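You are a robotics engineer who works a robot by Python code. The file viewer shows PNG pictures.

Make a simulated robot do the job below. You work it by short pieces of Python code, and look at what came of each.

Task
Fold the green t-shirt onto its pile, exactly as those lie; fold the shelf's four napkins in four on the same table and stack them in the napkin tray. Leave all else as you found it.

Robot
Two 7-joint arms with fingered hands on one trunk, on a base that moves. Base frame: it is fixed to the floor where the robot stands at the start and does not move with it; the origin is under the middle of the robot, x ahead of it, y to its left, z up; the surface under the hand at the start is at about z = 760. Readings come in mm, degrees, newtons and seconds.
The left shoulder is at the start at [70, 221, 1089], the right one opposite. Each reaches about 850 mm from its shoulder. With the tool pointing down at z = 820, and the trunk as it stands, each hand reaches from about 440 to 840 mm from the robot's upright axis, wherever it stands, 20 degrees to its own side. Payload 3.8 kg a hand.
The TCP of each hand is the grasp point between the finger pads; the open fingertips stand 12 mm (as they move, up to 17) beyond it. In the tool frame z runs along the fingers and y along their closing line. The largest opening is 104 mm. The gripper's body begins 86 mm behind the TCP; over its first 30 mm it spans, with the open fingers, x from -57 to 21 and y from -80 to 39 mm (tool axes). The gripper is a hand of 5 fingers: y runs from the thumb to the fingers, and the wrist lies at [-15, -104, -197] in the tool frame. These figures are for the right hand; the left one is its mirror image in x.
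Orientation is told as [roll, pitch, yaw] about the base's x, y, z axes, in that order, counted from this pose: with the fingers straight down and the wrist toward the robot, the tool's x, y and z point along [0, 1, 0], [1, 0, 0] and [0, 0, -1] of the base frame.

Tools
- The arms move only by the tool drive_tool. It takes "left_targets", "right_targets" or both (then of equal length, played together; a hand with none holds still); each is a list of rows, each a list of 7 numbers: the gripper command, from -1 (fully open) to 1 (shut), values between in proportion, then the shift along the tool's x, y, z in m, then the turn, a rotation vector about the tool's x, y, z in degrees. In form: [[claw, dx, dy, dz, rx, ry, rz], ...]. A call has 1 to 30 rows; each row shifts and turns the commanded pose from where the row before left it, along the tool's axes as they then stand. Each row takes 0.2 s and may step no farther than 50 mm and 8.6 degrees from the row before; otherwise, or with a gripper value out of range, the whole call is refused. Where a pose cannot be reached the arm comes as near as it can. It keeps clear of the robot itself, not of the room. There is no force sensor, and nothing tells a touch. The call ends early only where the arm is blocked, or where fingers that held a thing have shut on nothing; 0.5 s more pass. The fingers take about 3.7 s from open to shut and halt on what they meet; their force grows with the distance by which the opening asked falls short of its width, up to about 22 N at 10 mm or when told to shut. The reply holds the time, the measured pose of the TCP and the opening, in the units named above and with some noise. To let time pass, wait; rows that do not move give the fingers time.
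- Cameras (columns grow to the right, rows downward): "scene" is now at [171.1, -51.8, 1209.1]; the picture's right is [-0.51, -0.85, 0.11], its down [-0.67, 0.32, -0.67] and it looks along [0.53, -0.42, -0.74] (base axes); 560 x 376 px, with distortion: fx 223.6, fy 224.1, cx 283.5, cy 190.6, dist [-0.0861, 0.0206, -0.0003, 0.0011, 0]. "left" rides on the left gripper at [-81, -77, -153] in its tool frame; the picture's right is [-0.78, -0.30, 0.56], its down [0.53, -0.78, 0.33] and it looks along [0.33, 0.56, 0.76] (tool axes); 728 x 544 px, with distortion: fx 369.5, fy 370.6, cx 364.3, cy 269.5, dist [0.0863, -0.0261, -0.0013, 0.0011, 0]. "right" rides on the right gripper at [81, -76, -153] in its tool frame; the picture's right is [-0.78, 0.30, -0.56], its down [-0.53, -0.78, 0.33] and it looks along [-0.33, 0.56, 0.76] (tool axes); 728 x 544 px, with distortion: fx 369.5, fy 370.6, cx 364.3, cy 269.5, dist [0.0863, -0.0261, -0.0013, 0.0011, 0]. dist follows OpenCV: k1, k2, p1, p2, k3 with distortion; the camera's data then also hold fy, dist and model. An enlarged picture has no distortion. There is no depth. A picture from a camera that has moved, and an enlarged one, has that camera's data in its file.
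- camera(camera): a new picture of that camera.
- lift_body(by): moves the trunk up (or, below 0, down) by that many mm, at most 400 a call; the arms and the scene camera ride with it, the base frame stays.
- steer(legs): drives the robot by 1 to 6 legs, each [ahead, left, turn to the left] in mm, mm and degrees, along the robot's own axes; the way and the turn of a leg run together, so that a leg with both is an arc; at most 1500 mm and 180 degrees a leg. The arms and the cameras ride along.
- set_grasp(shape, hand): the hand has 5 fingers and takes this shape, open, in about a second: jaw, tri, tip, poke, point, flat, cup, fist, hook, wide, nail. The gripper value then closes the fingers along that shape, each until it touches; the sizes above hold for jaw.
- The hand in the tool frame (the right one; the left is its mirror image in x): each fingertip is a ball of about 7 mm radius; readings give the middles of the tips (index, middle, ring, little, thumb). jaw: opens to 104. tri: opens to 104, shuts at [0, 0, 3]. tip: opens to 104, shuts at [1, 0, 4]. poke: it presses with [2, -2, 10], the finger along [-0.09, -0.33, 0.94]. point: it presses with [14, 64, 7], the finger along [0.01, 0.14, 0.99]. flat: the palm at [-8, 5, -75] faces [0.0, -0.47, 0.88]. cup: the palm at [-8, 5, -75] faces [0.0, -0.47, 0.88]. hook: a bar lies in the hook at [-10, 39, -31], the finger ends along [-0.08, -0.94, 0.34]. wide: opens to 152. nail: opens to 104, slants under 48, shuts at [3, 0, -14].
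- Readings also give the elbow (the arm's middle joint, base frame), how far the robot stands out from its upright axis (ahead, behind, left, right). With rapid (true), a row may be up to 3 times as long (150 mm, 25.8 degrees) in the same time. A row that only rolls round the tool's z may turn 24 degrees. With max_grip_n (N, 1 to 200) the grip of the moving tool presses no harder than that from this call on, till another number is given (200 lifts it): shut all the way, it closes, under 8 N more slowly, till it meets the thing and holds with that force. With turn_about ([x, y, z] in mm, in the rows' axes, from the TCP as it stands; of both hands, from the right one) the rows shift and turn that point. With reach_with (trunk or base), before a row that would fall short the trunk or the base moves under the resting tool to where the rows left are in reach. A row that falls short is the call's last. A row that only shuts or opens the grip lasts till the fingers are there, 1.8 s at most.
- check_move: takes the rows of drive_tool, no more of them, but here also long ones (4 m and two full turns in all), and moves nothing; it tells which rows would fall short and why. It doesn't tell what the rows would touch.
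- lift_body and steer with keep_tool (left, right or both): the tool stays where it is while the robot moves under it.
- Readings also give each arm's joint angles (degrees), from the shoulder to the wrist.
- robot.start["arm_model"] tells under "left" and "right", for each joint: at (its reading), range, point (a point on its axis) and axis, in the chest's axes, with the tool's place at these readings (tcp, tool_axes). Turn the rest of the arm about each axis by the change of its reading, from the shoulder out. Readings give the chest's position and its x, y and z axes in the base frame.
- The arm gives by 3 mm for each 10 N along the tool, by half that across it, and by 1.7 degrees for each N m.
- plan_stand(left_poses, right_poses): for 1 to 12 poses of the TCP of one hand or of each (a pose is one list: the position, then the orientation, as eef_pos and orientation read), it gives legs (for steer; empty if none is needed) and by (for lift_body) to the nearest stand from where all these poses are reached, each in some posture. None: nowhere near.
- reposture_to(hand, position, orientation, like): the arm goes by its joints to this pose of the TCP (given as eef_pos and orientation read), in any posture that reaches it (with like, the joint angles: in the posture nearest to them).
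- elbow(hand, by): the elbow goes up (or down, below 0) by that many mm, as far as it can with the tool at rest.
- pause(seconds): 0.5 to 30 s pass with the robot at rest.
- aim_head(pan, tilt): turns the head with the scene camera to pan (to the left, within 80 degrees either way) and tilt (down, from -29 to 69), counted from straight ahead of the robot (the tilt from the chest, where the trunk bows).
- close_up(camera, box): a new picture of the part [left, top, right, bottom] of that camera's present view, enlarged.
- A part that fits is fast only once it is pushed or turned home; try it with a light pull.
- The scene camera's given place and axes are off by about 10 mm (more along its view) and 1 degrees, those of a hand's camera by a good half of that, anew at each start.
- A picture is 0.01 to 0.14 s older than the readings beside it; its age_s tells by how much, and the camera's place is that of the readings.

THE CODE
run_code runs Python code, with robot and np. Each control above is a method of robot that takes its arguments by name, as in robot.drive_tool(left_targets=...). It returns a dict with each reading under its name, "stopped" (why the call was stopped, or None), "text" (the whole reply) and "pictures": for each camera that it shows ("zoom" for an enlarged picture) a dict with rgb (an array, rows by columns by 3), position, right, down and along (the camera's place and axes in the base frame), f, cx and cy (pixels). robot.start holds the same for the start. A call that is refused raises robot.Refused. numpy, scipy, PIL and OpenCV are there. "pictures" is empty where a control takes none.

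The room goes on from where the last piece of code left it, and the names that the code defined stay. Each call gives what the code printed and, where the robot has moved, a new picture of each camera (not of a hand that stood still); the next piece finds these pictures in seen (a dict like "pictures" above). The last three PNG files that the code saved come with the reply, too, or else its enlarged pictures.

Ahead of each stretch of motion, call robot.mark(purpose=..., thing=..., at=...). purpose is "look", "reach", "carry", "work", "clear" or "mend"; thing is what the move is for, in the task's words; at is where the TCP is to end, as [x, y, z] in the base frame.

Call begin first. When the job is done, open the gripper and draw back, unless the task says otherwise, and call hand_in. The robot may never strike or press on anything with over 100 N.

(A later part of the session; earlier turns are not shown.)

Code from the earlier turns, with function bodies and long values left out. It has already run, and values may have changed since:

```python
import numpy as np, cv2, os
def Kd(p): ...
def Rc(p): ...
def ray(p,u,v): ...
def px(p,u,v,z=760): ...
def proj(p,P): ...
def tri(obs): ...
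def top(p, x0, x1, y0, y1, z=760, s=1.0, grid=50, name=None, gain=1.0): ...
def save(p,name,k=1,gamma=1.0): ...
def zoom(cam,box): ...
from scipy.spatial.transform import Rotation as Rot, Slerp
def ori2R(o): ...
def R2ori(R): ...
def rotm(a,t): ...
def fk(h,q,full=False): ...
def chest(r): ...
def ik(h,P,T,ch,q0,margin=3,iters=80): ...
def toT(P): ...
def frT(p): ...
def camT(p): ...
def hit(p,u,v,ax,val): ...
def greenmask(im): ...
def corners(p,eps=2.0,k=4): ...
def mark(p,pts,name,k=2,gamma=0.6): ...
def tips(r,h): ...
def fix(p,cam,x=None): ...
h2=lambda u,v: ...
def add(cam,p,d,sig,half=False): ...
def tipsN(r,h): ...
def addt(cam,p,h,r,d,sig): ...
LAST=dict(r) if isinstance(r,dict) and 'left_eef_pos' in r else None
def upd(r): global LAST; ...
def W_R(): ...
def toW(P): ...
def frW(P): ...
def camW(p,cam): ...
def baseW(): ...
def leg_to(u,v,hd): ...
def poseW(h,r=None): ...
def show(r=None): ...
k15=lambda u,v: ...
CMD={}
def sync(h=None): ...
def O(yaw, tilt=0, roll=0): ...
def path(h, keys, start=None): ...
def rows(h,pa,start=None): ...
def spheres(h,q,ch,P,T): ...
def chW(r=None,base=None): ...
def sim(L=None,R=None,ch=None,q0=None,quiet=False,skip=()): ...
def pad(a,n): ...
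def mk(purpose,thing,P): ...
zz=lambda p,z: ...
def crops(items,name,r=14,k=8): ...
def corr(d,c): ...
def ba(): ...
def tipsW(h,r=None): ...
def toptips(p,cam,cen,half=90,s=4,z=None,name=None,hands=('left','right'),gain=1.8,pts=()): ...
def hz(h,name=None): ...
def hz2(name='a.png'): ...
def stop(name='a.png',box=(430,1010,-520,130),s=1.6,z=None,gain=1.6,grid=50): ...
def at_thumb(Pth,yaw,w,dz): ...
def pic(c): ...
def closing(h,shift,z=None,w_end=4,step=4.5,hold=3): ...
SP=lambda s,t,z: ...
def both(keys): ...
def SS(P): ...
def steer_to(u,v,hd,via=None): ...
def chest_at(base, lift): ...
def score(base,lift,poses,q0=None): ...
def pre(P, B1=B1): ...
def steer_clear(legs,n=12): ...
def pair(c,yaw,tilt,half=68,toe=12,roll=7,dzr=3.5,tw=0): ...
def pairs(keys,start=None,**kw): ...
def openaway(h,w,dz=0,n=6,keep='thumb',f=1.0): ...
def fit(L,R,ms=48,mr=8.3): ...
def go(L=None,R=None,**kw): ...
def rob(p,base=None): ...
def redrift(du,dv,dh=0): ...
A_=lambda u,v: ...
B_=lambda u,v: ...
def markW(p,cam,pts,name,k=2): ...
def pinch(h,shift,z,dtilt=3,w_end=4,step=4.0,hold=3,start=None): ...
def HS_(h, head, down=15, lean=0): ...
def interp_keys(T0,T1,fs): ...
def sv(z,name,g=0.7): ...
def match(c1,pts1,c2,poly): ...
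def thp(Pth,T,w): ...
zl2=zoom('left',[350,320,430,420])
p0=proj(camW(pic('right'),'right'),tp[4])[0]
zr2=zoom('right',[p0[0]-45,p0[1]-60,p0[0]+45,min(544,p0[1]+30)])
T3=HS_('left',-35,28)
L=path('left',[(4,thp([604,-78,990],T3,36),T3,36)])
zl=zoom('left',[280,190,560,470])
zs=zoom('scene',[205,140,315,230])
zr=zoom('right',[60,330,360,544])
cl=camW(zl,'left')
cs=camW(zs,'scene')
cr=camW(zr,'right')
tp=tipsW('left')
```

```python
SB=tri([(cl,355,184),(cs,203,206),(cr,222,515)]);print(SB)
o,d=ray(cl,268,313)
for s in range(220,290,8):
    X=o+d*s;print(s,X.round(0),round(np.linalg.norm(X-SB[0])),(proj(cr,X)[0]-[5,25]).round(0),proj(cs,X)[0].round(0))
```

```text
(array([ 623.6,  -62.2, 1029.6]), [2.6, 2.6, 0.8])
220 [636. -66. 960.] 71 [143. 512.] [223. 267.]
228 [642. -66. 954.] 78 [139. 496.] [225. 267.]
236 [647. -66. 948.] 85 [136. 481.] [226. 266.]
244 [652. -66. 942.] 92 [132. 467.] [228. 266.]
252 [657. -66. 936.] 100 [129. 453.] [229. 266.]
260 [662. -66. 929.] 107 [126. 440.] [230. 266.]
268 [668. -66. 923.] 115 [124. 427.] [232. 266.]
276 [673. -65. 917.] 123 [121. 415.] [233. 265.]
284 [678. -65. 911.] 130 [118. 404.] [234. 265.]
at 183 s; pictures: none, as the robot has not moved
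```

```python
for s in range(170,222,6):
    X=o+d*s;print(s,X.round(0),round(np.linalg.norm(X-SB[0])),(proj(cr,X)[0]-[5,25]).round(0),proj(cs,X)[0].round(0))
o2,d2=ray(cl,355,184)
for s in range(170,222,6):
    X=o2+d2*s;print('SB',s,X.round(0),(proj(cr,X)[0]-[5,25]).round(0),proj(cs,X)[0].round(0))
print(cl['position'],cr['position'])
```

```text
170 [604. -66. 998.] 37 [170. 633.] [213. 268.]
176 [608. -66. 993.] 40 [166. 616.] [214. 268.]
182 [612. -66. 989.] 43 [162. 600.] [215. 268.]
188 [616. -66. 984.] 46 [159. 585.] [217. 268.]
194 [620. -66. 980.] 50 [155. 570.] [218. 268.]
200 [623. -66. 975.] 55 [152. 556.] [219. 267.]
206 [627. -66. 971.] 59 [149. 542.] [220. 267.]
212 [631. -66. 966.] 64 [146. 529.] [222. 267.]
218 [635. -66. 961.] 69 [143. 516.] [223. 267.]
SB 170 [ 628.  -61. 1023.] [199. 474.] [201. 212.]
SB 176 [ 633.  -60. 1020.] [196. 455.] [202. 210.]
SB 182 [ 638.  -60. 1016.] [192. 437.] [203. 209.]
SB 188 [ 642.  -60. 1012.] [189. 420.] [204. 207.]
SB 194 [ 647.  -60. 1009.] [186. 403.] [205. 206.]
SB 200 [ 652.  -59. 1005.] [183. 387.] [206. 204.]
SB 206 [ 657.  -59. 1001.] [181. 372.] [207. 203.]
SB 212 [661. -59. 998.] [178. 358.] [208. 201.]
SB 218 [666. -59. 994.] [175. 344.] [209. 200.]
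[ 493.6330593   -66.83038647 1127.28801064] [ 561.36400128   13.34058787 1285.1265545 ]
at 183 s; pictures: none, as the robot has not moved
```

```python
zl=zoom('left',[280,190,560,470]);zs=zoom('scene',[205,140,315,230]);zr=zoom('right',[60,330,360,544])
sv(zl,'zl.png'); sv(zs,'zs.png'); sv(zr,'zr.png')
```

```text
zl.png (543, 728, 3)
zs.png (375, 560, 3)
zr.png (543, 728, 3)
at 184 s; pictures: zl.png, zs.png, zr.png
```

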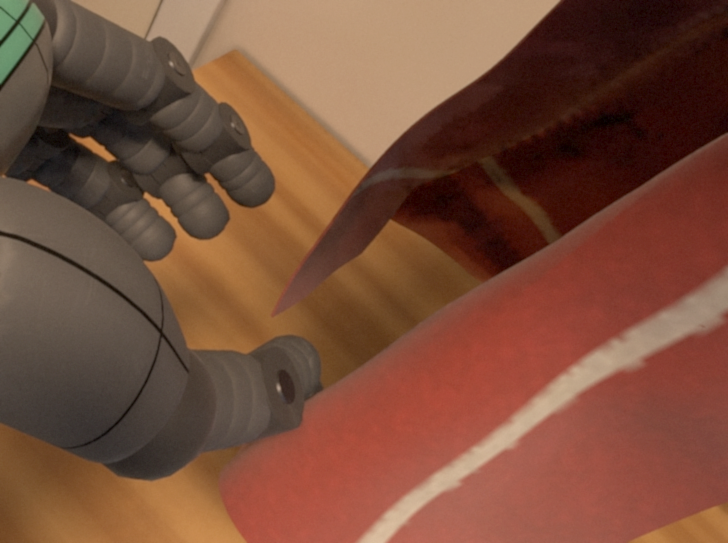

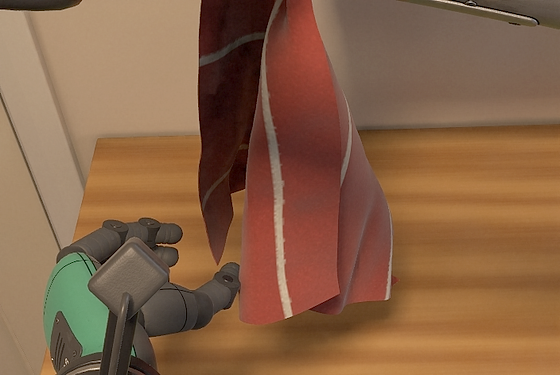

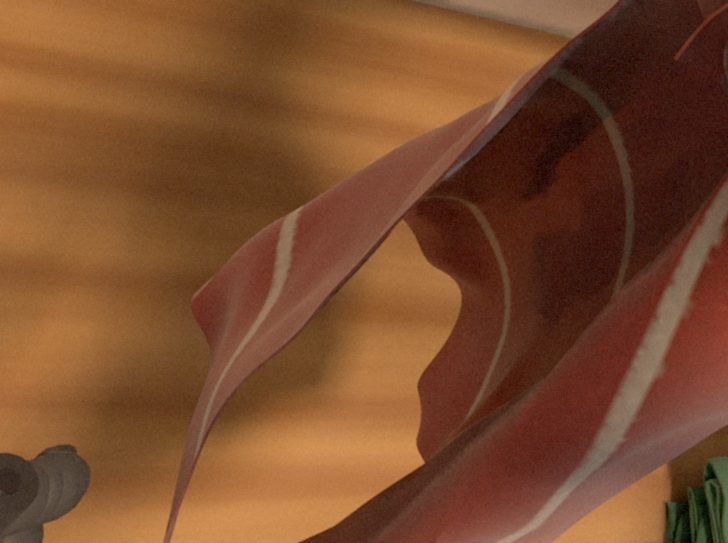

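```python
T4=HS_('left',-30,26)
L=path('left',[(2,thp([616,-84,991],T3,36),T3,36),(2,thp([632,-85,991],T4,36),T4,36)])
mk('reach','red napkin',L[-1][0])
r=go(L,None)
print(tipsW('left').round(0))
zl=zoom('left',[280,190,560,470]);zs=zoom('scene',[205,140,315,230]);zr=zoom('right',[60,330,360,544])
sv(zl,'zl.png'); sv(zs,'zs.png'); sv(zr,'zr.png')
```

```text
left at [642.3 -61.2 992.7] off [-0.1  0.3  0.4] 0.4 w 36.0
[[660. -43. 997.]
 [654. -39. 982.]
 [645. -34. 969.]
 [630. -22. 960.]
 [632. -85. 992.]]
zl.png (543, 728, 3)
zs.png (375, 560, 3)
zr.png (543, 728, 3)
at 186 s; pictures: scene, left, zl.png, zs.png, zr.png
```

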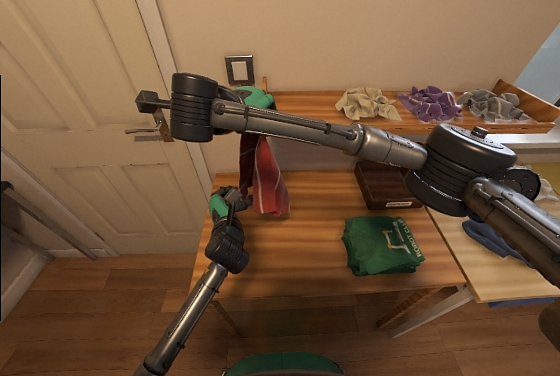

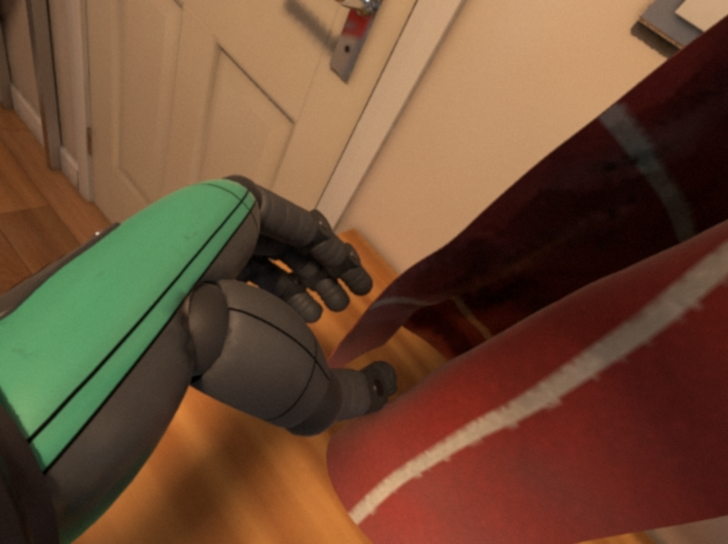

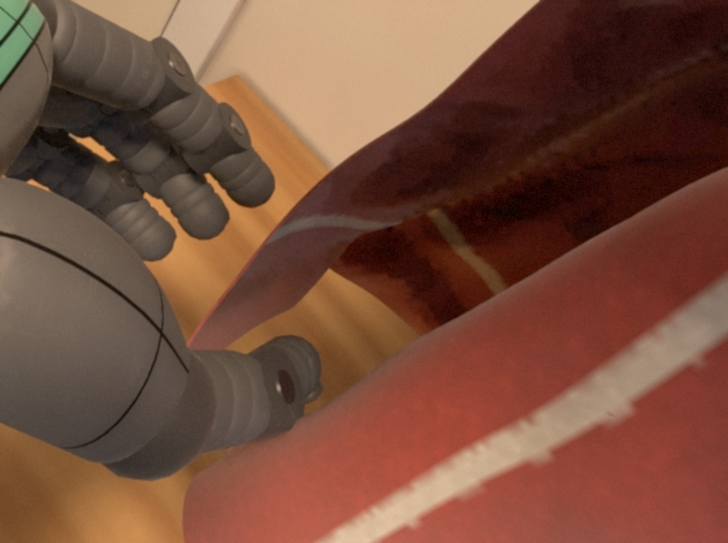

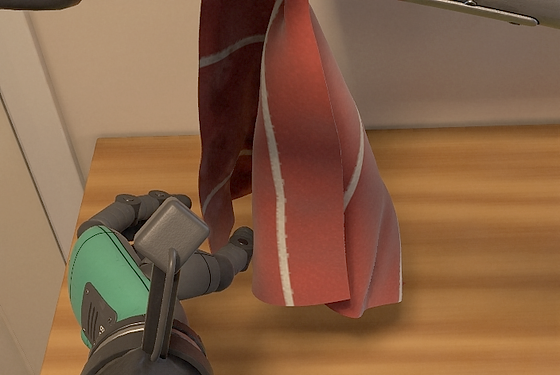

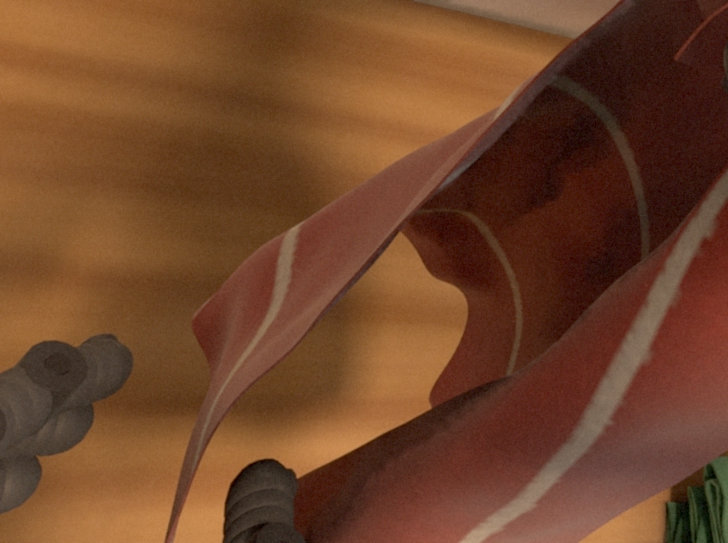

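```python
P,T,w=CMD['left']
L=path('left',[(4,P+T@np.array([0,-3,2]),None,4)])
L+= [[L[-1][0],T,0.]]*3
mk('reach','red napkin',L[-1][0])
r=go(L,None,max_grip_n=15)
print(tipsW('left').round(0))
zl=zoom('left',[280,190,560,470]);zs=zoom('scene',[205,140,315,230]);zr=zoom('right',[60,330,360,544])
sv(zl,'zl.png'); sv(zs,'zs.png'); sv(zr,'zr.png')
```

```text
left at [642.6 -65.2 991.9] off [ 0.2 -0.2  0.5] 0.5 w 0.0
[[650. -64. 994.]
 [642. -65. 980.]
 [633. -60. 966.]
 [617. -48. 960.]
 [642. -71. 989.]]
zl.png (543, 728, 3)
zs.png (375, 560, 3)
zr.png (543, 728, 3)
at 190 s; pictures: scene, left, zl.png, zs.png, zr.png
```

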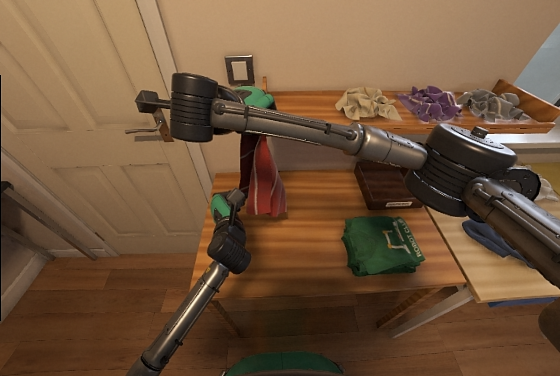

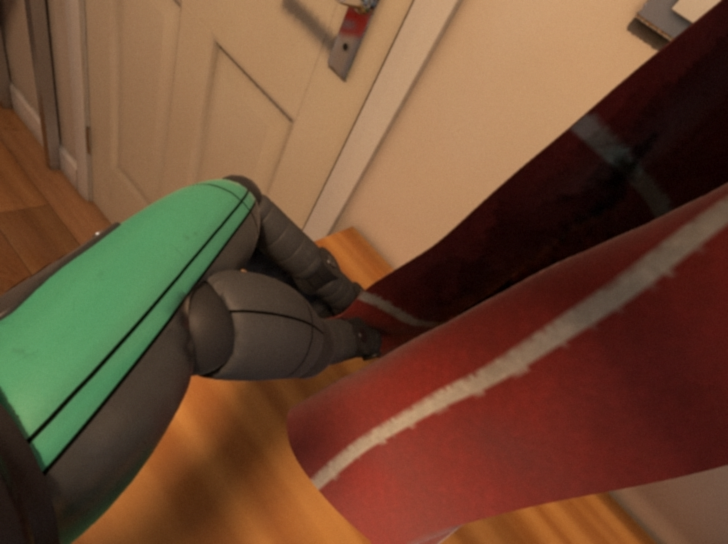

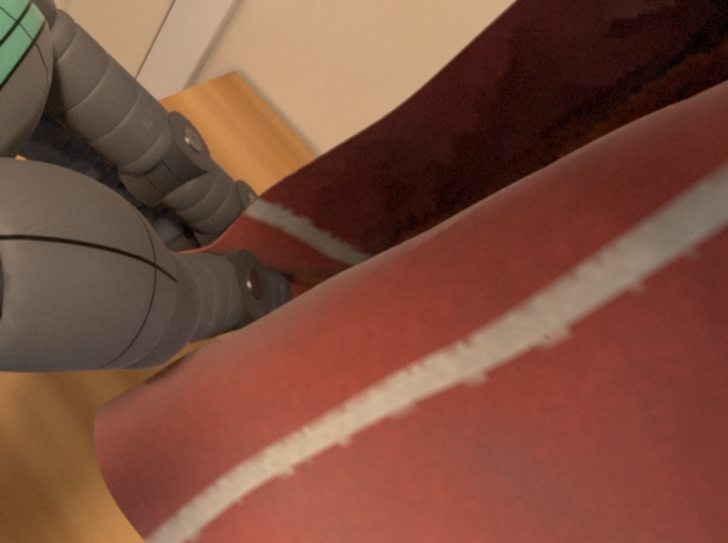

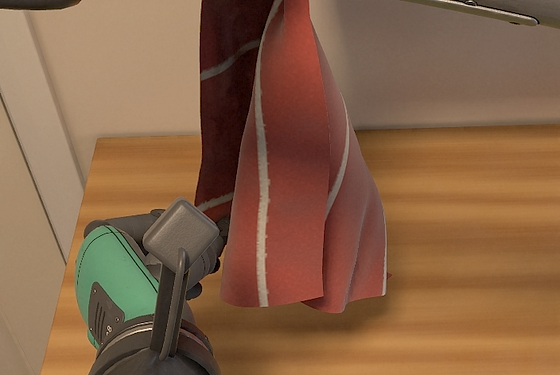

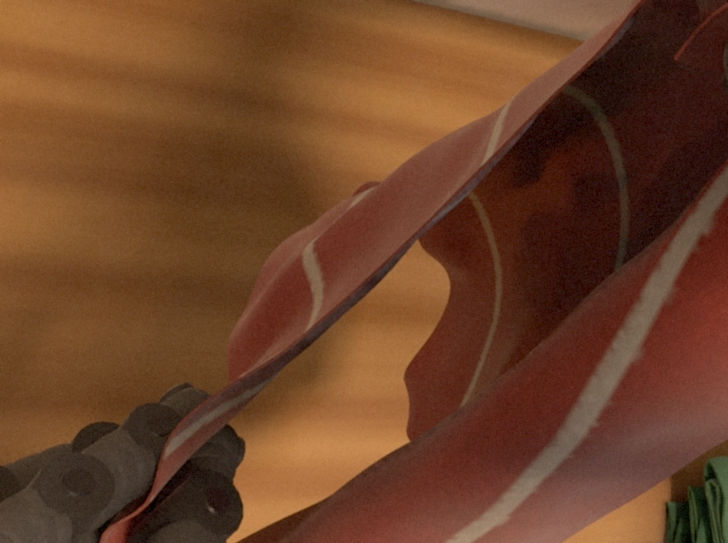

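```python
V0=-130
PL=np.array([530,V0+99,1015.]);PR=np.array([530,V0-99,1018.])
TL=O(-8,12,-10);TR=O(25,12,15)
L=path('left',[(7,[590,-38,1005],Slerp([0,1],Rot.from_matrix([CMD['left'][1],TL]))(0.5).as_matrix(),None),(7,PL,TL,None)])
R=path('right',[(7,[590,-185,1110],Slerp([0,1],Rot.from_matrix([CMD['right'][1],TR]))(0.5).as_matrix(),None),(7,PR,TR,None)])
print([round(np.linalg.norm(a[0]-b[0])) for a,b in zip(L,R)])
q,e,w=sim(L,R);print(w['arms'])
# look ahead: lay down and fold back at this trunk height
L2=path('left',[(8,[680,V0+104,840],O(-8,5,-10),None),(8,[530,V0+104,775],O(-8,25,-5),None)],start=L[-1])
R2=path('right',[(8,[680,V0-104,843],O(25,5,15),None),(8,[530,V0-104,778],O(42,20,0),None)],start=R[-1])
sim(L2,R2,q0=q)
go(L,R,check=True)
```

```text
[190, 186, 182, 181, 180, 180, 181, 181, 183, 185, 188, 191, 195, 198]
ik {'left': (np.float64(0.0), 13), 'right': (np.float64(0.0), 13)} near {} {'left': [18, 58, -44, 137, 16, -62, 63], 'right': [56, 68, -80, 131, 35, -37, 59]}
(60, 5, 'hand10', 'hand10')
ik {'left': (np.float64(0.2), 15), 'right': (np.float64(0.2), 11)} near {('left', 'table'): (26, 15, 'hand4'), ('right', 'table'): (34, 15, 'hand4')} {'left': [-16, 23, -28, 96, -46, -18, 70], 'right': [11, 43, -57, 93, 15, -8, 22]}
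every row is in reach
left fingertips at the last pose, as now bent (base frame): [[494.0, -201.0, 1012.0], [499.0, -187.0, 1008.0], [504.0, -170.0, 1009.0], [512.0, -156.0, 1020.0], [488.0, -192.0, 1009.0]]
right fingertips at the last pose, as now bent (base frame): [[443.0, -376.0, 1018.0], [444.0, -392.0, 1014.0], [442.0, -410.0, 1012.0], [445.0, -426.0, 1020.0], [429.0, -383.0, 1017.0]]
at 191 s; pictures: scene
```

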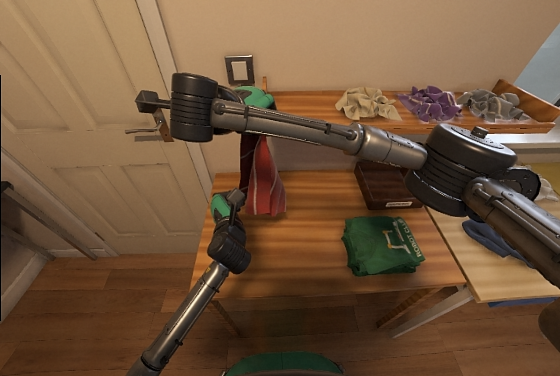

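```python
PL[0]=PR[0]=545
L=path('left',[(7,[595,-38,1005],Slerp([0,1],Rot.from_matrix([CMD['left'][1],TL]))(0.5).as_matrix(),None),(7,PL,TL,None)])
R=path('right',[(7,[598,-185,1110],Slerp([0,1],Rot.from_matrix([CMD['right'][1],TR]))(0.5).as_matrix(),None),(7,PR,TR,None)])
mk('carry','red napkin',PR)
r=go(L,R)
zs=zoom('scene',[190,130,370,290]);sv(zs,'zs.png')
```

```text
left at [ 545.4  -30.7 1015.2] off [0.4 0.3 0.2] 0.3 w 0.0
right at [ 544.7 -228.5 1017.8] off [-0.3  0.5 -0.2] 0.1 w 5.6
zs.png (375, 560, 3)
at 196 s; pictures: scene, right, left, zs.png
```

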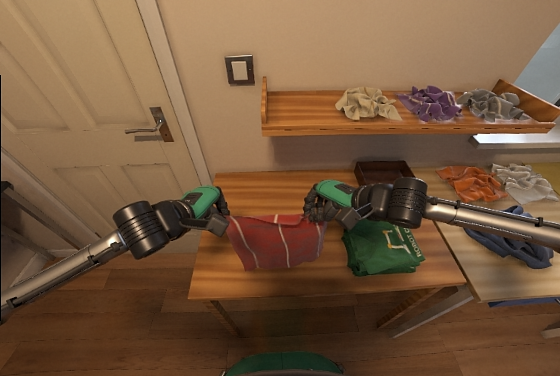

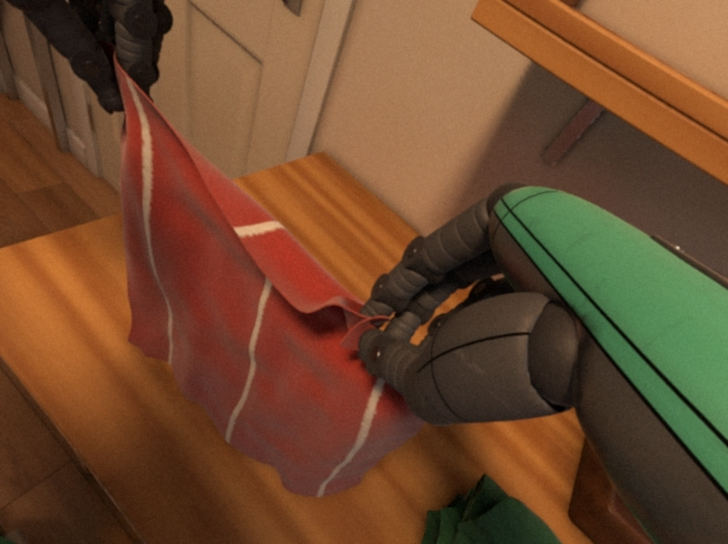

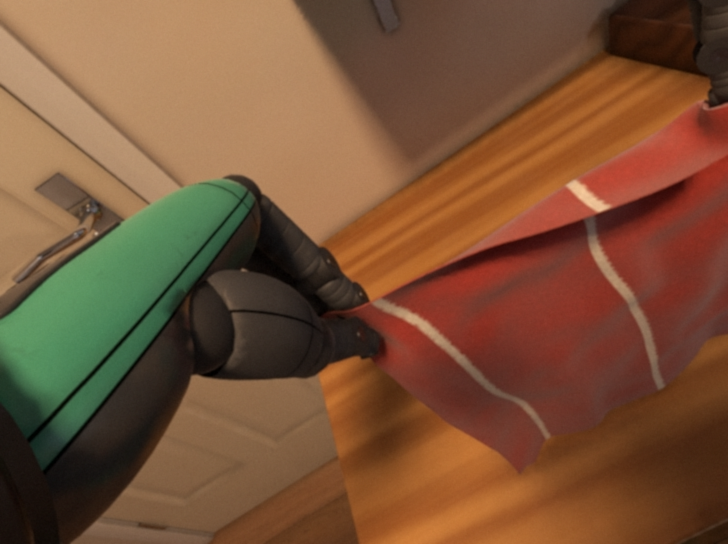

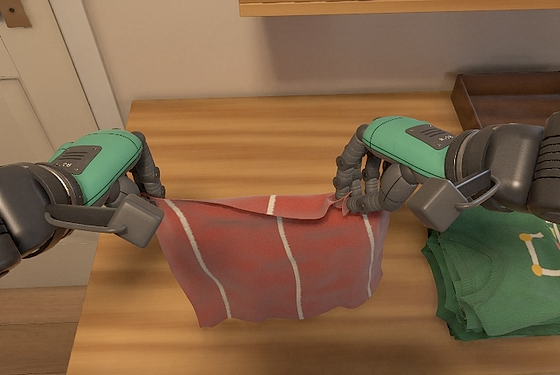

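```python
pl=pic('left');pr=pic('right');zs=zoom('scene',[190,170,350,290])
cl=camW(pl,'left');cr=camW(pr,'right');cs=camW(zs,'scene')
save(pl,'l.png',1.5,0.6);save(pr,'r.png',1.5,0.6);save(zs,'zs.png',2,0.7)
```

```text
at 197 s; pictures: l.png, r.png, zs.png
```

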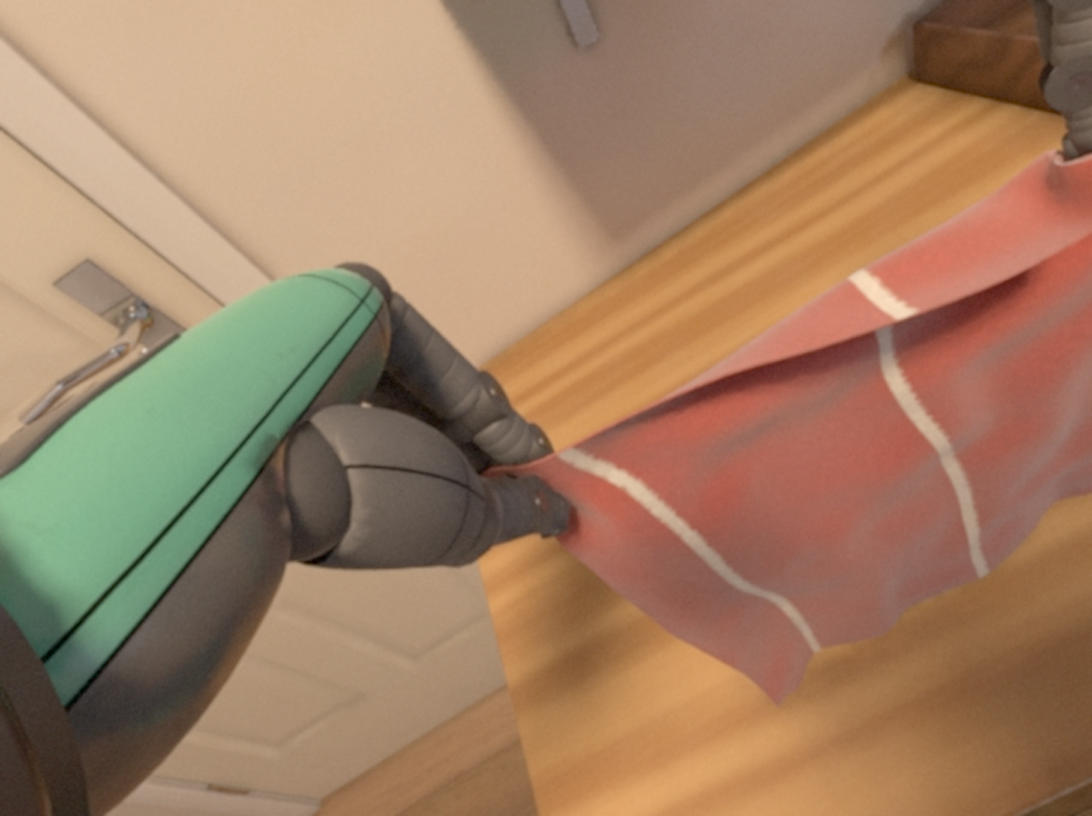

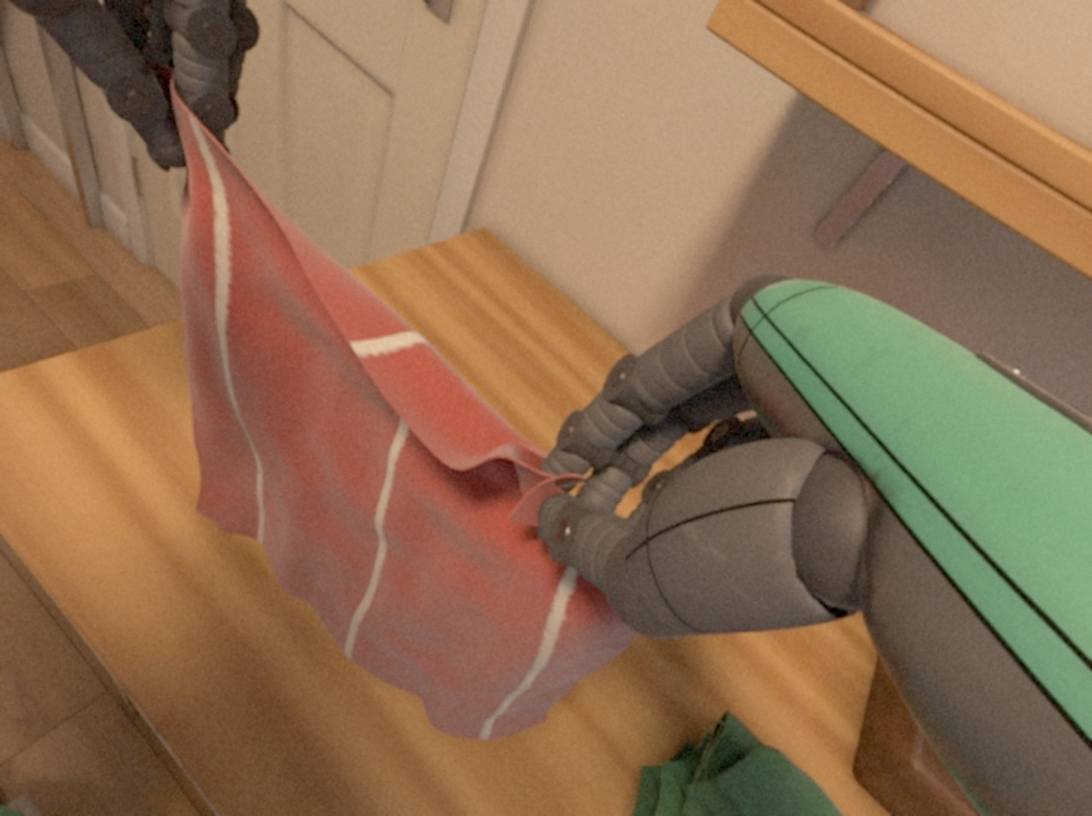

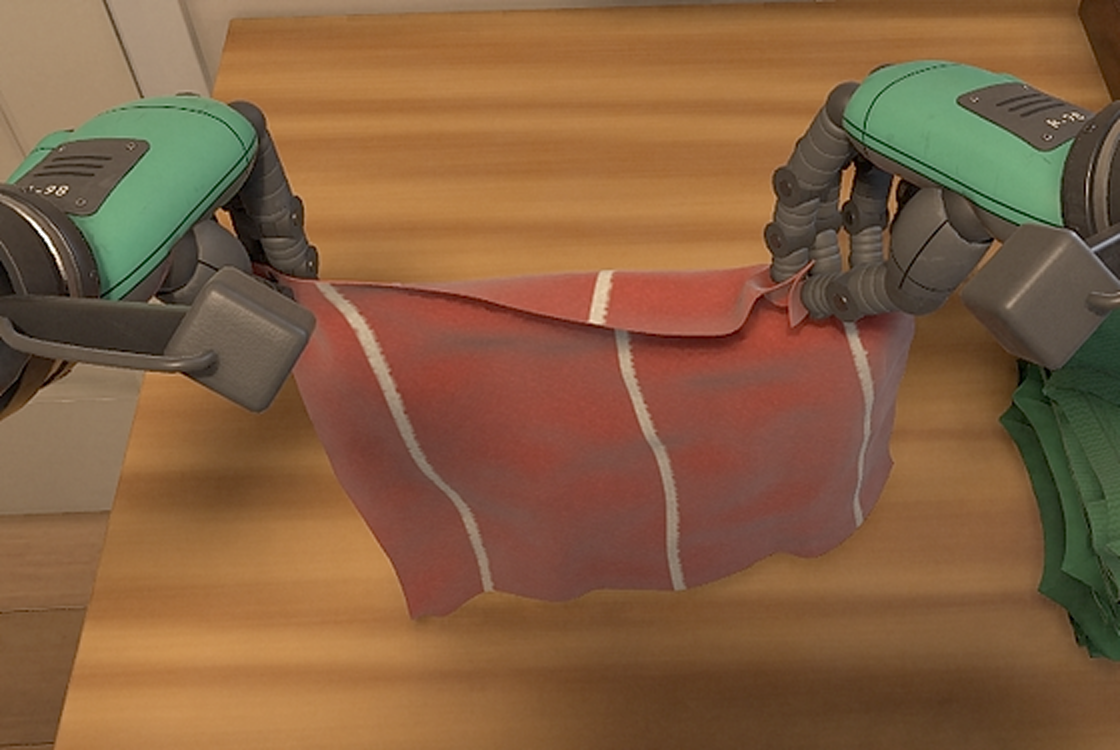

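```python
A=lambda c,k:(lambda u,v:(c,(u+.5)/k-.5,(v+.5)/k-.5))
l_=A(cl,1.5);r_=A(cr,1.5);s_=A(cs,2)
print('C',tri([l_(779,707),r_(197,510),s_(412,619)]))
print('s1b',tri([l_(815,651),r_(261,541),s_(489,590)]))
print('s2b',tri([l_(983,575),r_(348,657),s_(679,589)]))
print('s3b',tri([r_(484,739),s_(858,525)]))
print('D',tri([r_(545,722),s_(892,463)]))
print('s1t',tri([l_(558,452),r_(193,120),s_(320,282)]))
print('s2t',tri([l_(908,318),r_(355,350),s_(596,324)]),tri([l_(857,274),r_(422,337),s_(606,271)]))
print('Atip',tri([r_(512,520),s_(795,327)]))
print(tipsW('left').round(0),tipsW('right').round(0))
```

```text
C (array([523.5, -49.8, 783.7]), [2.7, 3.7, 1.2])
s1b (array([542.5, -85.2, 770.1]), [2.8, 3.7, 0.9])
s2b (array([ 534.4, -181.9,  778.4]), [3.0, 3.7, 1.0])
s3b (array([ 566.9, -276.1,  773. ]), [1.5, 1.5])
D (array([ 601.8, -300. ,  773.1]), [1.7, 1.7])
s1t (array([ 542.3,  -44.3, 1033.1]), [1.9, 1.3, 1.1])
s2t (array([ 529.3, -144.7, 1018.7]), [2.6, 2.6, 0.8]) (array([ 554.7, -149.4, 1016.8]), [2.7, 2.5, 0.6])
Atip (array([ 526.3, -218.9, 1019. ]), [1.7, 1.7])
[[ 550.  -37. 1013.]
 [ 550.  -22. 1009.]
 [ 550.   -4. 1011.]
 [ 552.   13. 1021.]
 [ 542.  -28. 1010.]] [[ 552. -217. 1018.]
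 [ 559. -233. 1014.]
 [ 562. -250. 1012.]
 [ 569. -266. 1020.]
 [ 542. -229. 1016.]]
at 197 s; pictures: none, as the robot has not moved
```

```python
TL2=O(-8,2,-10);TR2=O(25,2,15)
L=path('left',[(3,[625,-24,988],None,None),(3,[702,-14,922],None,None),(4,[770,-6,838],TL2,None)])
R=path('right',[(3,[620,-222,980],None,None),(3,[690,-211,912],None,None),(4,[752,-203,836],TR2,None)])
print([round(np.linalg.norm(a[0]-b[0])) for a,b in zip(L,R)])
q,e,w=sim(L,R)
assert max(v[0] for v in e.values())<3
mk('work','red napkin',R[-1][0])
r=go(L,R)
c=stop('a.png',box=(440,860,-400,100),s=2)
```

```text
[198, 198, 198, 198, 198, 198, 198, 198, 198, 198]
ik {'left': (np.float64(0.3), 9), 'right': (np.float64(0.2), 5)} near {} {'left': [49, 20, -58, 46, 50, -34, 18], 'right': [60, 12, -84, 33, 102, -28, -18]}
left at [769.8  -6.4 837.4] off [-0.2 -0.4 -0.6] 0.5 w 0.0
right at [ 750.8 -202.5  835.2] off [-1.2  0.5 -0.8] 0.2 w 5.6
at 200 s; pictures: scene, right, left, a.png
```

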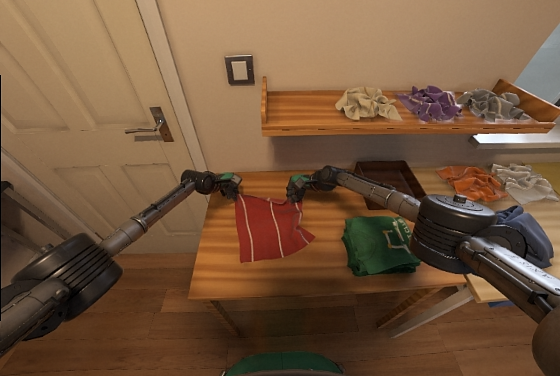

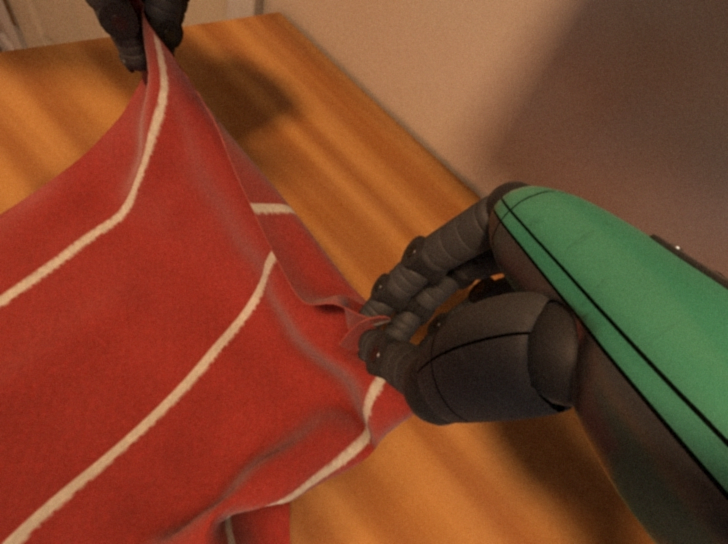

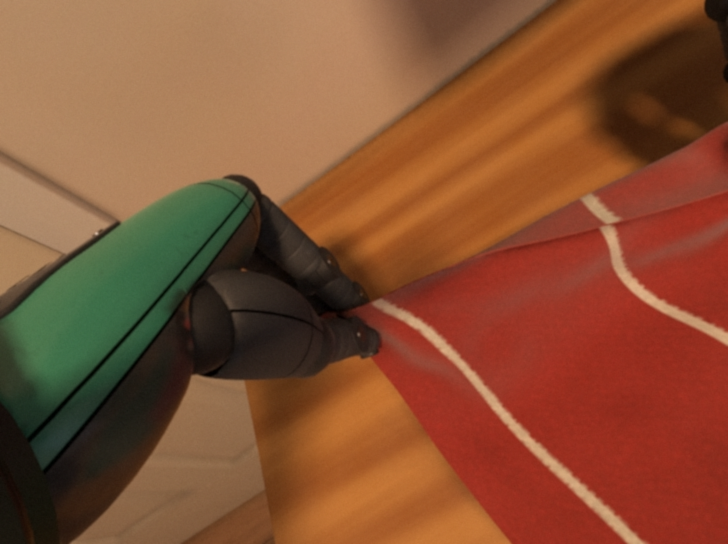

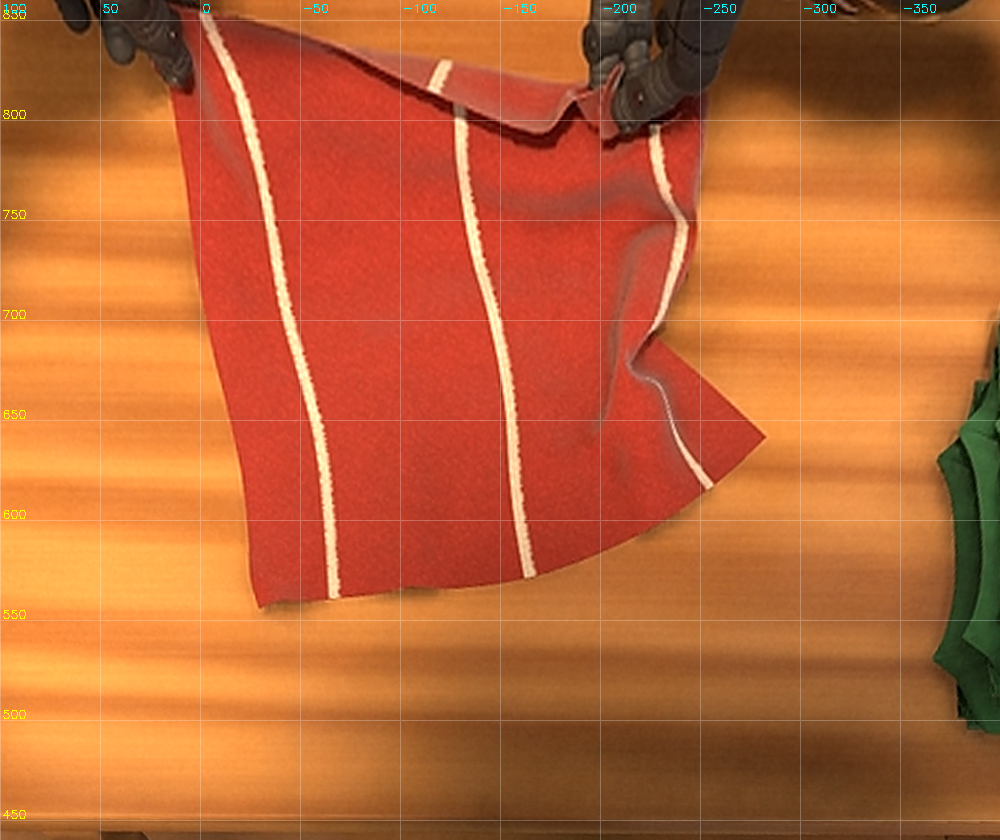

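```python
print({k:LAST[k] for k in LAST if 'stand' in k or 'out' in k})
for lift in (0,50,100):
    print(lift,score([130,-146,0],lift,[((np.array([850,0,830.]),TL2),(np.array([860,-195,830.]),TR2)),((np.array([640,-30,775.]),O(-8,25,-5)),(np.array([660,-230,775.]),O(42,20,0))),((np.array([560,-30,775.]),O(-8,25,-5)),(np.array([560,-230,775.]),O(42,20,0)))]))
    for bu in (130,180):
        print('  tray',bu,score([bu,-400,0],lift,[(None,(np.array([800,-625,850.]),O(0,30))),(None,(np.array([920,-625,790.]),O(0,25)))]))
```

```text
{"left joints allow a turn about the tool's z of": [0.0, -60.0], "right joints allow a turn about the tool's z of": [0.0, 0.0], 'stands out': [680.0, 350.0, 370.0, 340.0]}
0 [(0, 66, 589), (0, 44, 630), (0, 127, 340), (0, 114, 413), (22, 136, 279), (0, 134, 315)]
  tray 130 [(0, 104, 466), (0, 59, 604)]
  tray 180 [(0, 115, 418), (0, 78, 555)]
50 [(0, 55, 613), (0, 22, 654), (0, 117, 354), (0, 105, 428), (0, 130, 274), (0, 124, 329)]
  tray 130 [(0, 95, 485), (0, 42, 621)]
  tray 180 [(0, 107, 436), (0, 65, 572)]
100 [(0, 39, 627), (20, 10, 637), (0, 106, 358), (119, 10, 583), (0, 119, 278), (174, 10, 525)]
  tray 130 [(0, 85, 495), (16, 11, 618)]
  tray 180 [(0, 97, 445), (0, 48, 579)]
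at 200 s; pictures: none, as the robot has not moved
```

```python
mk('work','red napkin',[850,-190,830])
r=upd(robot.lift_body(by=-195,keep_tool='both'));show()
print({h:(poseW(h)[0]-CMD[h][0]).round(1).tolist() for h in CMD})
old={h:list(CMD[h]) for h in CMD};sync()
L=path('left',[(3,[790,-2,840],TL2,None),(4,[835,3,825],TL2,None)])
R=path('right',[(3,[800,-200,850],TR2,None),(4,[862,-193,830],TR2,None)])
print([round(np.linalg.norm(a[0]-b[0])) for a,b in zip(L,R)])
q,e,w=sim(L,R)
assert max(v[0] for v in e.values())<3 and min(v[0] for k,v in w.items())>15
r=go(L,R)
c=stop('a.png',box=(500,960,-400,100),s=2)
```

```text
left [770.8  -6.2 839.3] [-10.4  -2.2  -8. ] w 0.0 q [61, 38, -49, 91, 47, -64, 35]
right [ 752.4 -202.3  836.5] [15.2 -2.2 25. ] w 5.6 q [92, 39, -92, 86, 80, -40, 29]
base [ 1.298e+02 -1.458e+02 -1.000e-01] chest [ 158. -145. 1115.] pitch 10.7 travel [-189.0, 267.0] t 203.4
{'left': [0.8, -0.2, 1.3], 'right': [0.4, 0.7, 0.5]}
[197, 198, 199, 199, 199, 199, 198]
ik {'left': (np.float64(0.2), 3), 'right': (np.float64(0.2), 6)} near {('right', 'shelf'): (19, 4, 'wrist'), ('right', 'lip'): (19, 3, 'wrist')} {'left': [68, 29, -50, 70, 50, -59, 24], 'right': [89, 14, -84, 39, 98, -45, -3]}
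left at [833.8   2.9 823.3] off [-1.2 -0.1 -1.7] 0.2 w 0.0
right at [ 861.1 -193.3  828.3] off [-0.9 -0.3 -1.7] 0.3 w 5.6
at 206 s; pictures: scene, right, left, a.png
```

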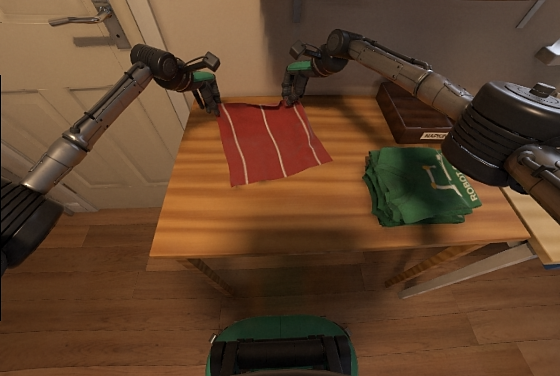

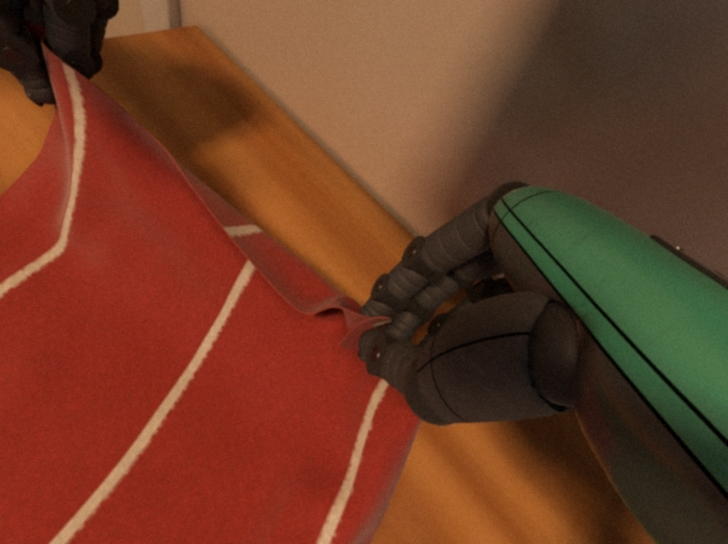

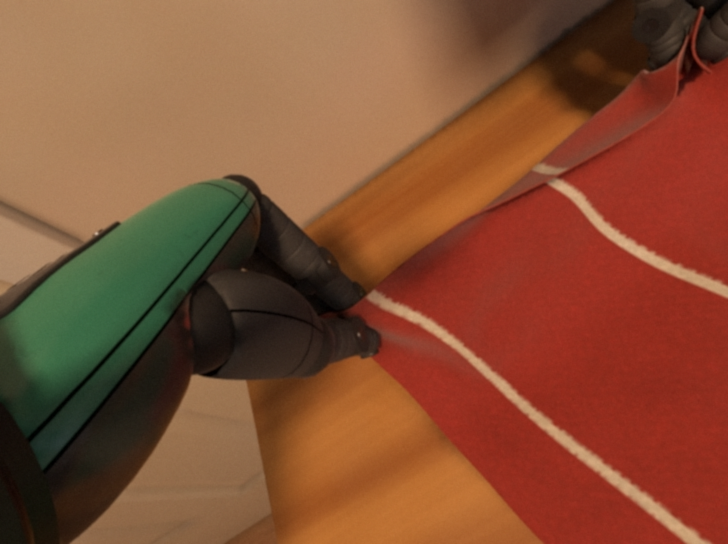

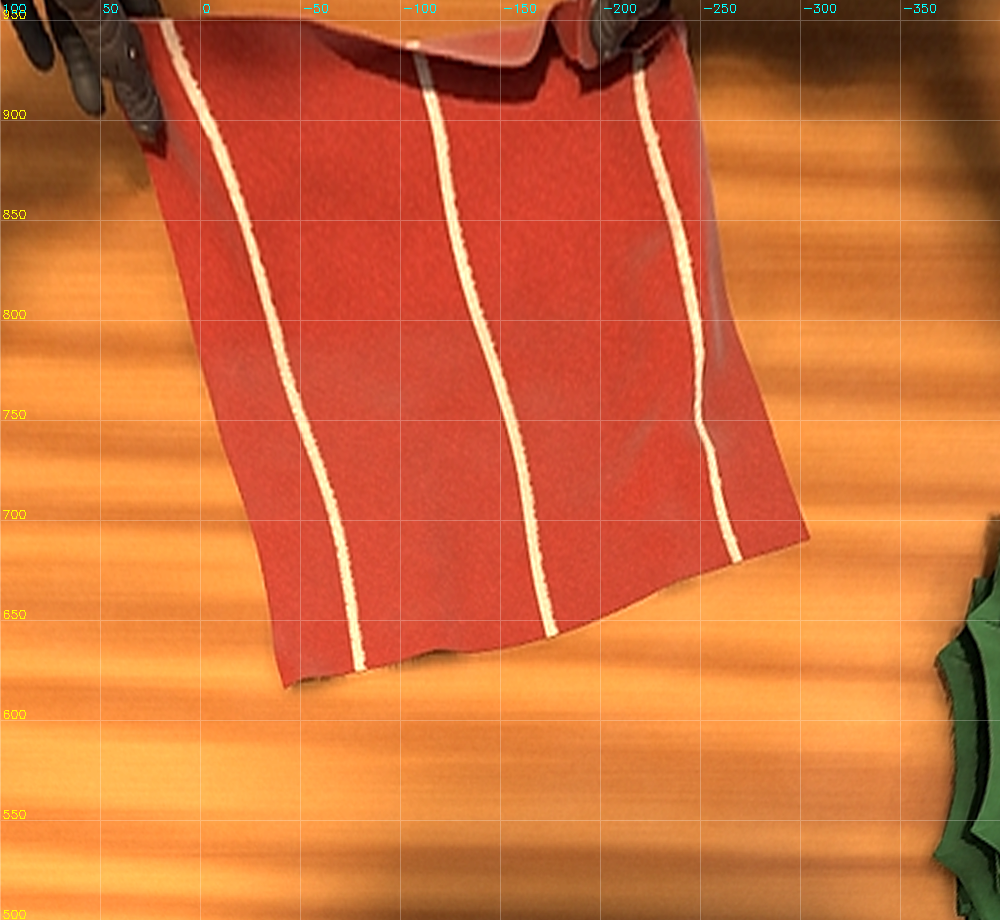

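```python
C_=np.array([616,-42,0.]);D_=np.array([690,-305,0.]);e2=(C_-D_)/np.linalg.norm(C_-D_);e1=np.array([e2[1],-e2[0],0]);hd=np.degrees(np.arctan2(e1[1],e1[0]));print(hd)
def NP(a,b,z): return C_+e1*a-e2*b+[0,0,z]
print([(round((CMD[h][0]-C_)@e1),round(-(CMD[h][0]-C_)@e2)) for h in CMD])
L=path('left',[(3,NP(170,17,846),O(0,10,-10),None),(3,NP(105,18,852),O(5,17,-8),None),(3,NP(48,19,826),O(8,23,-6),None),(3,NP(18,19,798),O(10,25,-5),None)])
R=path('right',[(3,NP(150,217,842),O(40,8,13),None),(3,NP(98,220,850),O(55,8,9),None),(3,NP(47,223,826),O(70,6,4),None),(3,NP(20,226,801),O(82,4,0),None)])
print([round(np.linalg.norm(a[0]-b[0])) for a,b in zip(L,R)])
q,e,w=sim(L,R)
```

```text
15.714946547280613
[(223, 16), (196, 212)]
[199, 200, 201, 201, 202, 202, 203, 203, 204, 205, 206, 207]
ik {'left': (np.float64(0.0), 11), 'right': (np.float64(0.3), 9)} near {('right', 'shelf'): (19, 5, 'wrist'), ('right', 'lip'): (18, 5, 'wrist')} {'left': [38, 40, -62, 125, -16, -81, 80], 'right': [77, 42, -75, 80, 107, -59, -56]}
at 206 s; pictures: none, as the robot has not moved
```

```python
R=path('right',[(3,NP(150,217,838),O(38,10,13),None),(3,NP(98,220,843),O(52,11,10),None),(3,NP(47,223,824),O(68,7,5),None),(3,NP(20,226,801),O(82,4,0),None)])
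q,e,w=sim(L,R)
assert min(v[0] for k,v in w.items())>18
mk('work','red napkin',R[-1][0])
r=go(L,R)
c=stop('a.png',box=(540,900,-380,60),s=2.4)
```

```text
ik {'left': (np.float64(0.0), 11), 'right': (np.float64(0.1), 0)} near {('right', 'shelf'): (32, 0, 'wrist'), ('right', 'lip'): (33, 0, 'wrist')} {'left': [38, 40, -62, 125, -16, -81, 80], 'right': [78, 42, -75, 80, 107, -59, -56]}
left at [637.1 -56.1 796.6] off [-1.4 -0.7 -1.4] 0.2 w 0.0
right at [ 695.9 -254.7  800.4] off [-0.6 -0.6 -0.6] 0.4 w 5.6
at 209 s; pictures: scene, right, left, a.png
```

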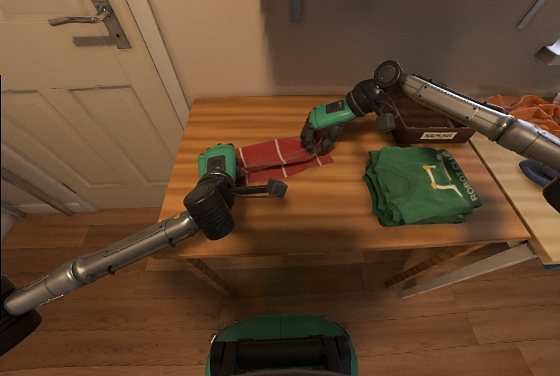

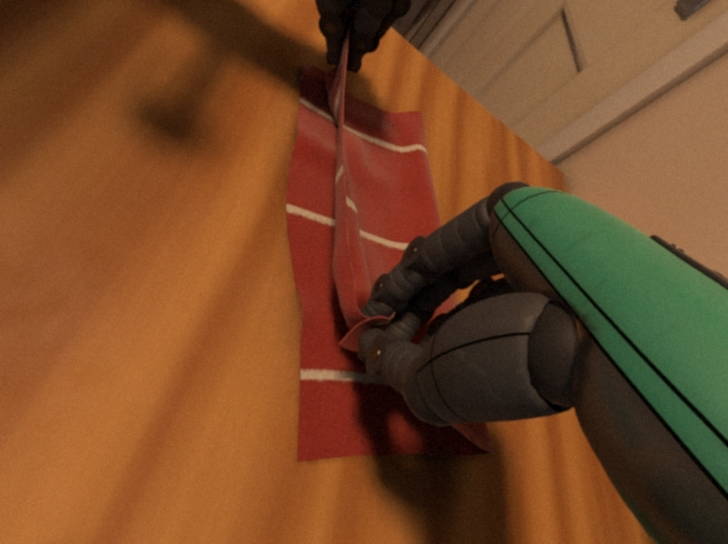

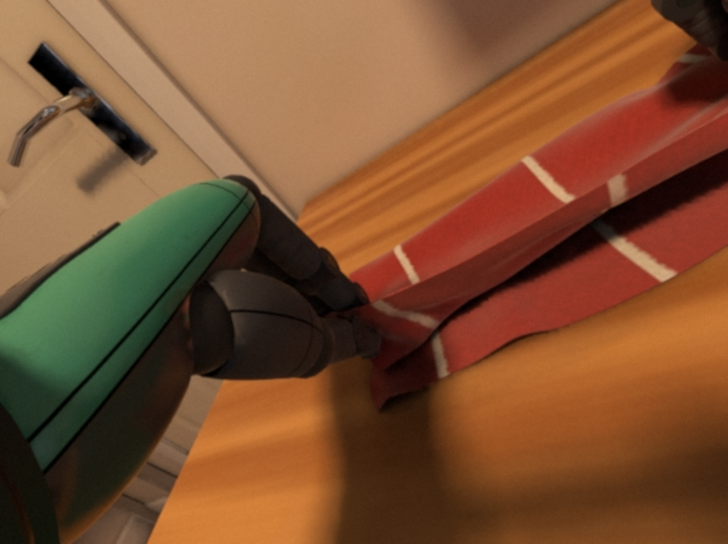

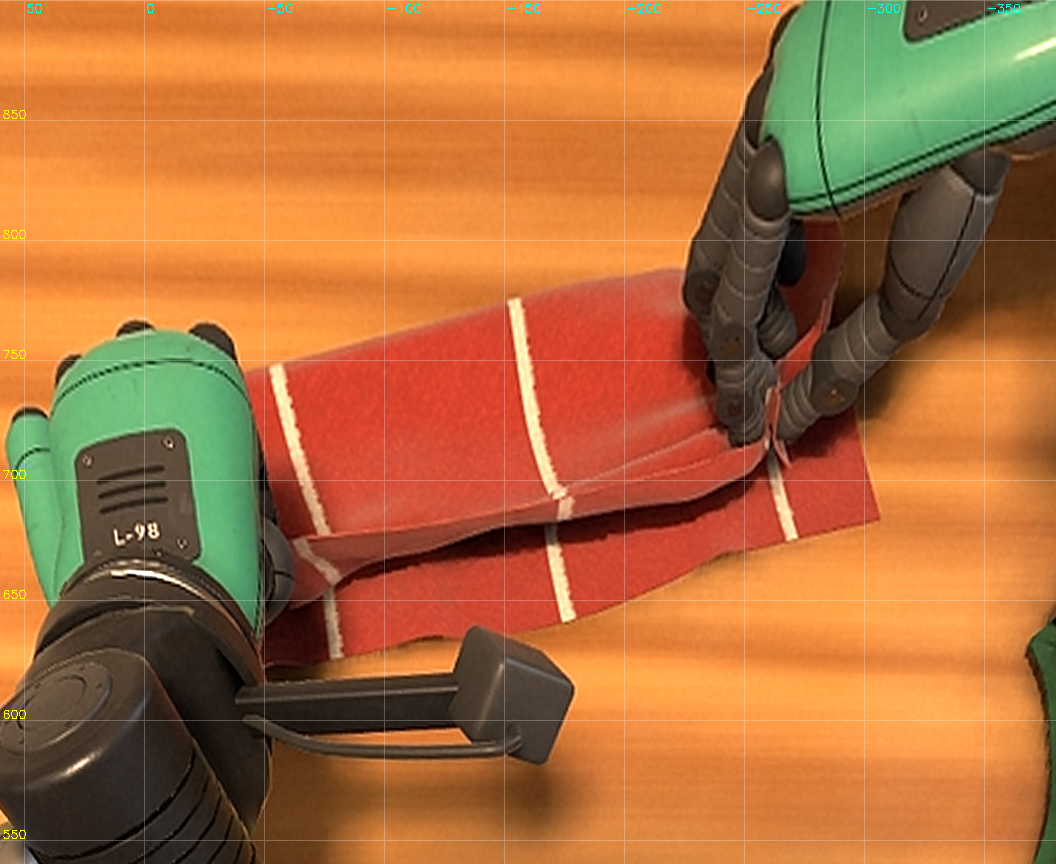

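```python
zr=zoom('right',[270,250,470,470]);sv(zr,'zr.png',0.6)
zs=zoom('scene',[285,125,345,175]);save(zs,'zs.png',1.5,0.7)
zl=zoom('left',[300,240,500,430]);sv(zl,'zl.png',0.6)
print(tipsW('left').round(0),tipsW('right').round(0))
```

```text
zr.png (543, 728, 3)
zl.png (543, 728, 3)
[[644. -60. 795.]
 [640. -44. 792.]
 [633. -29. 795.]
 [627. -14. 806.]
 [634. -55. 791.]] [[ 691. -243.  797.]
 [ 709. -246.  797.]
 [ 724. -254.  800.]
 [ 739. -255.  812.]
 [ 695. -257.  799.]]
at 209 s; pictures: zr.png, zs.png, zl.png
```

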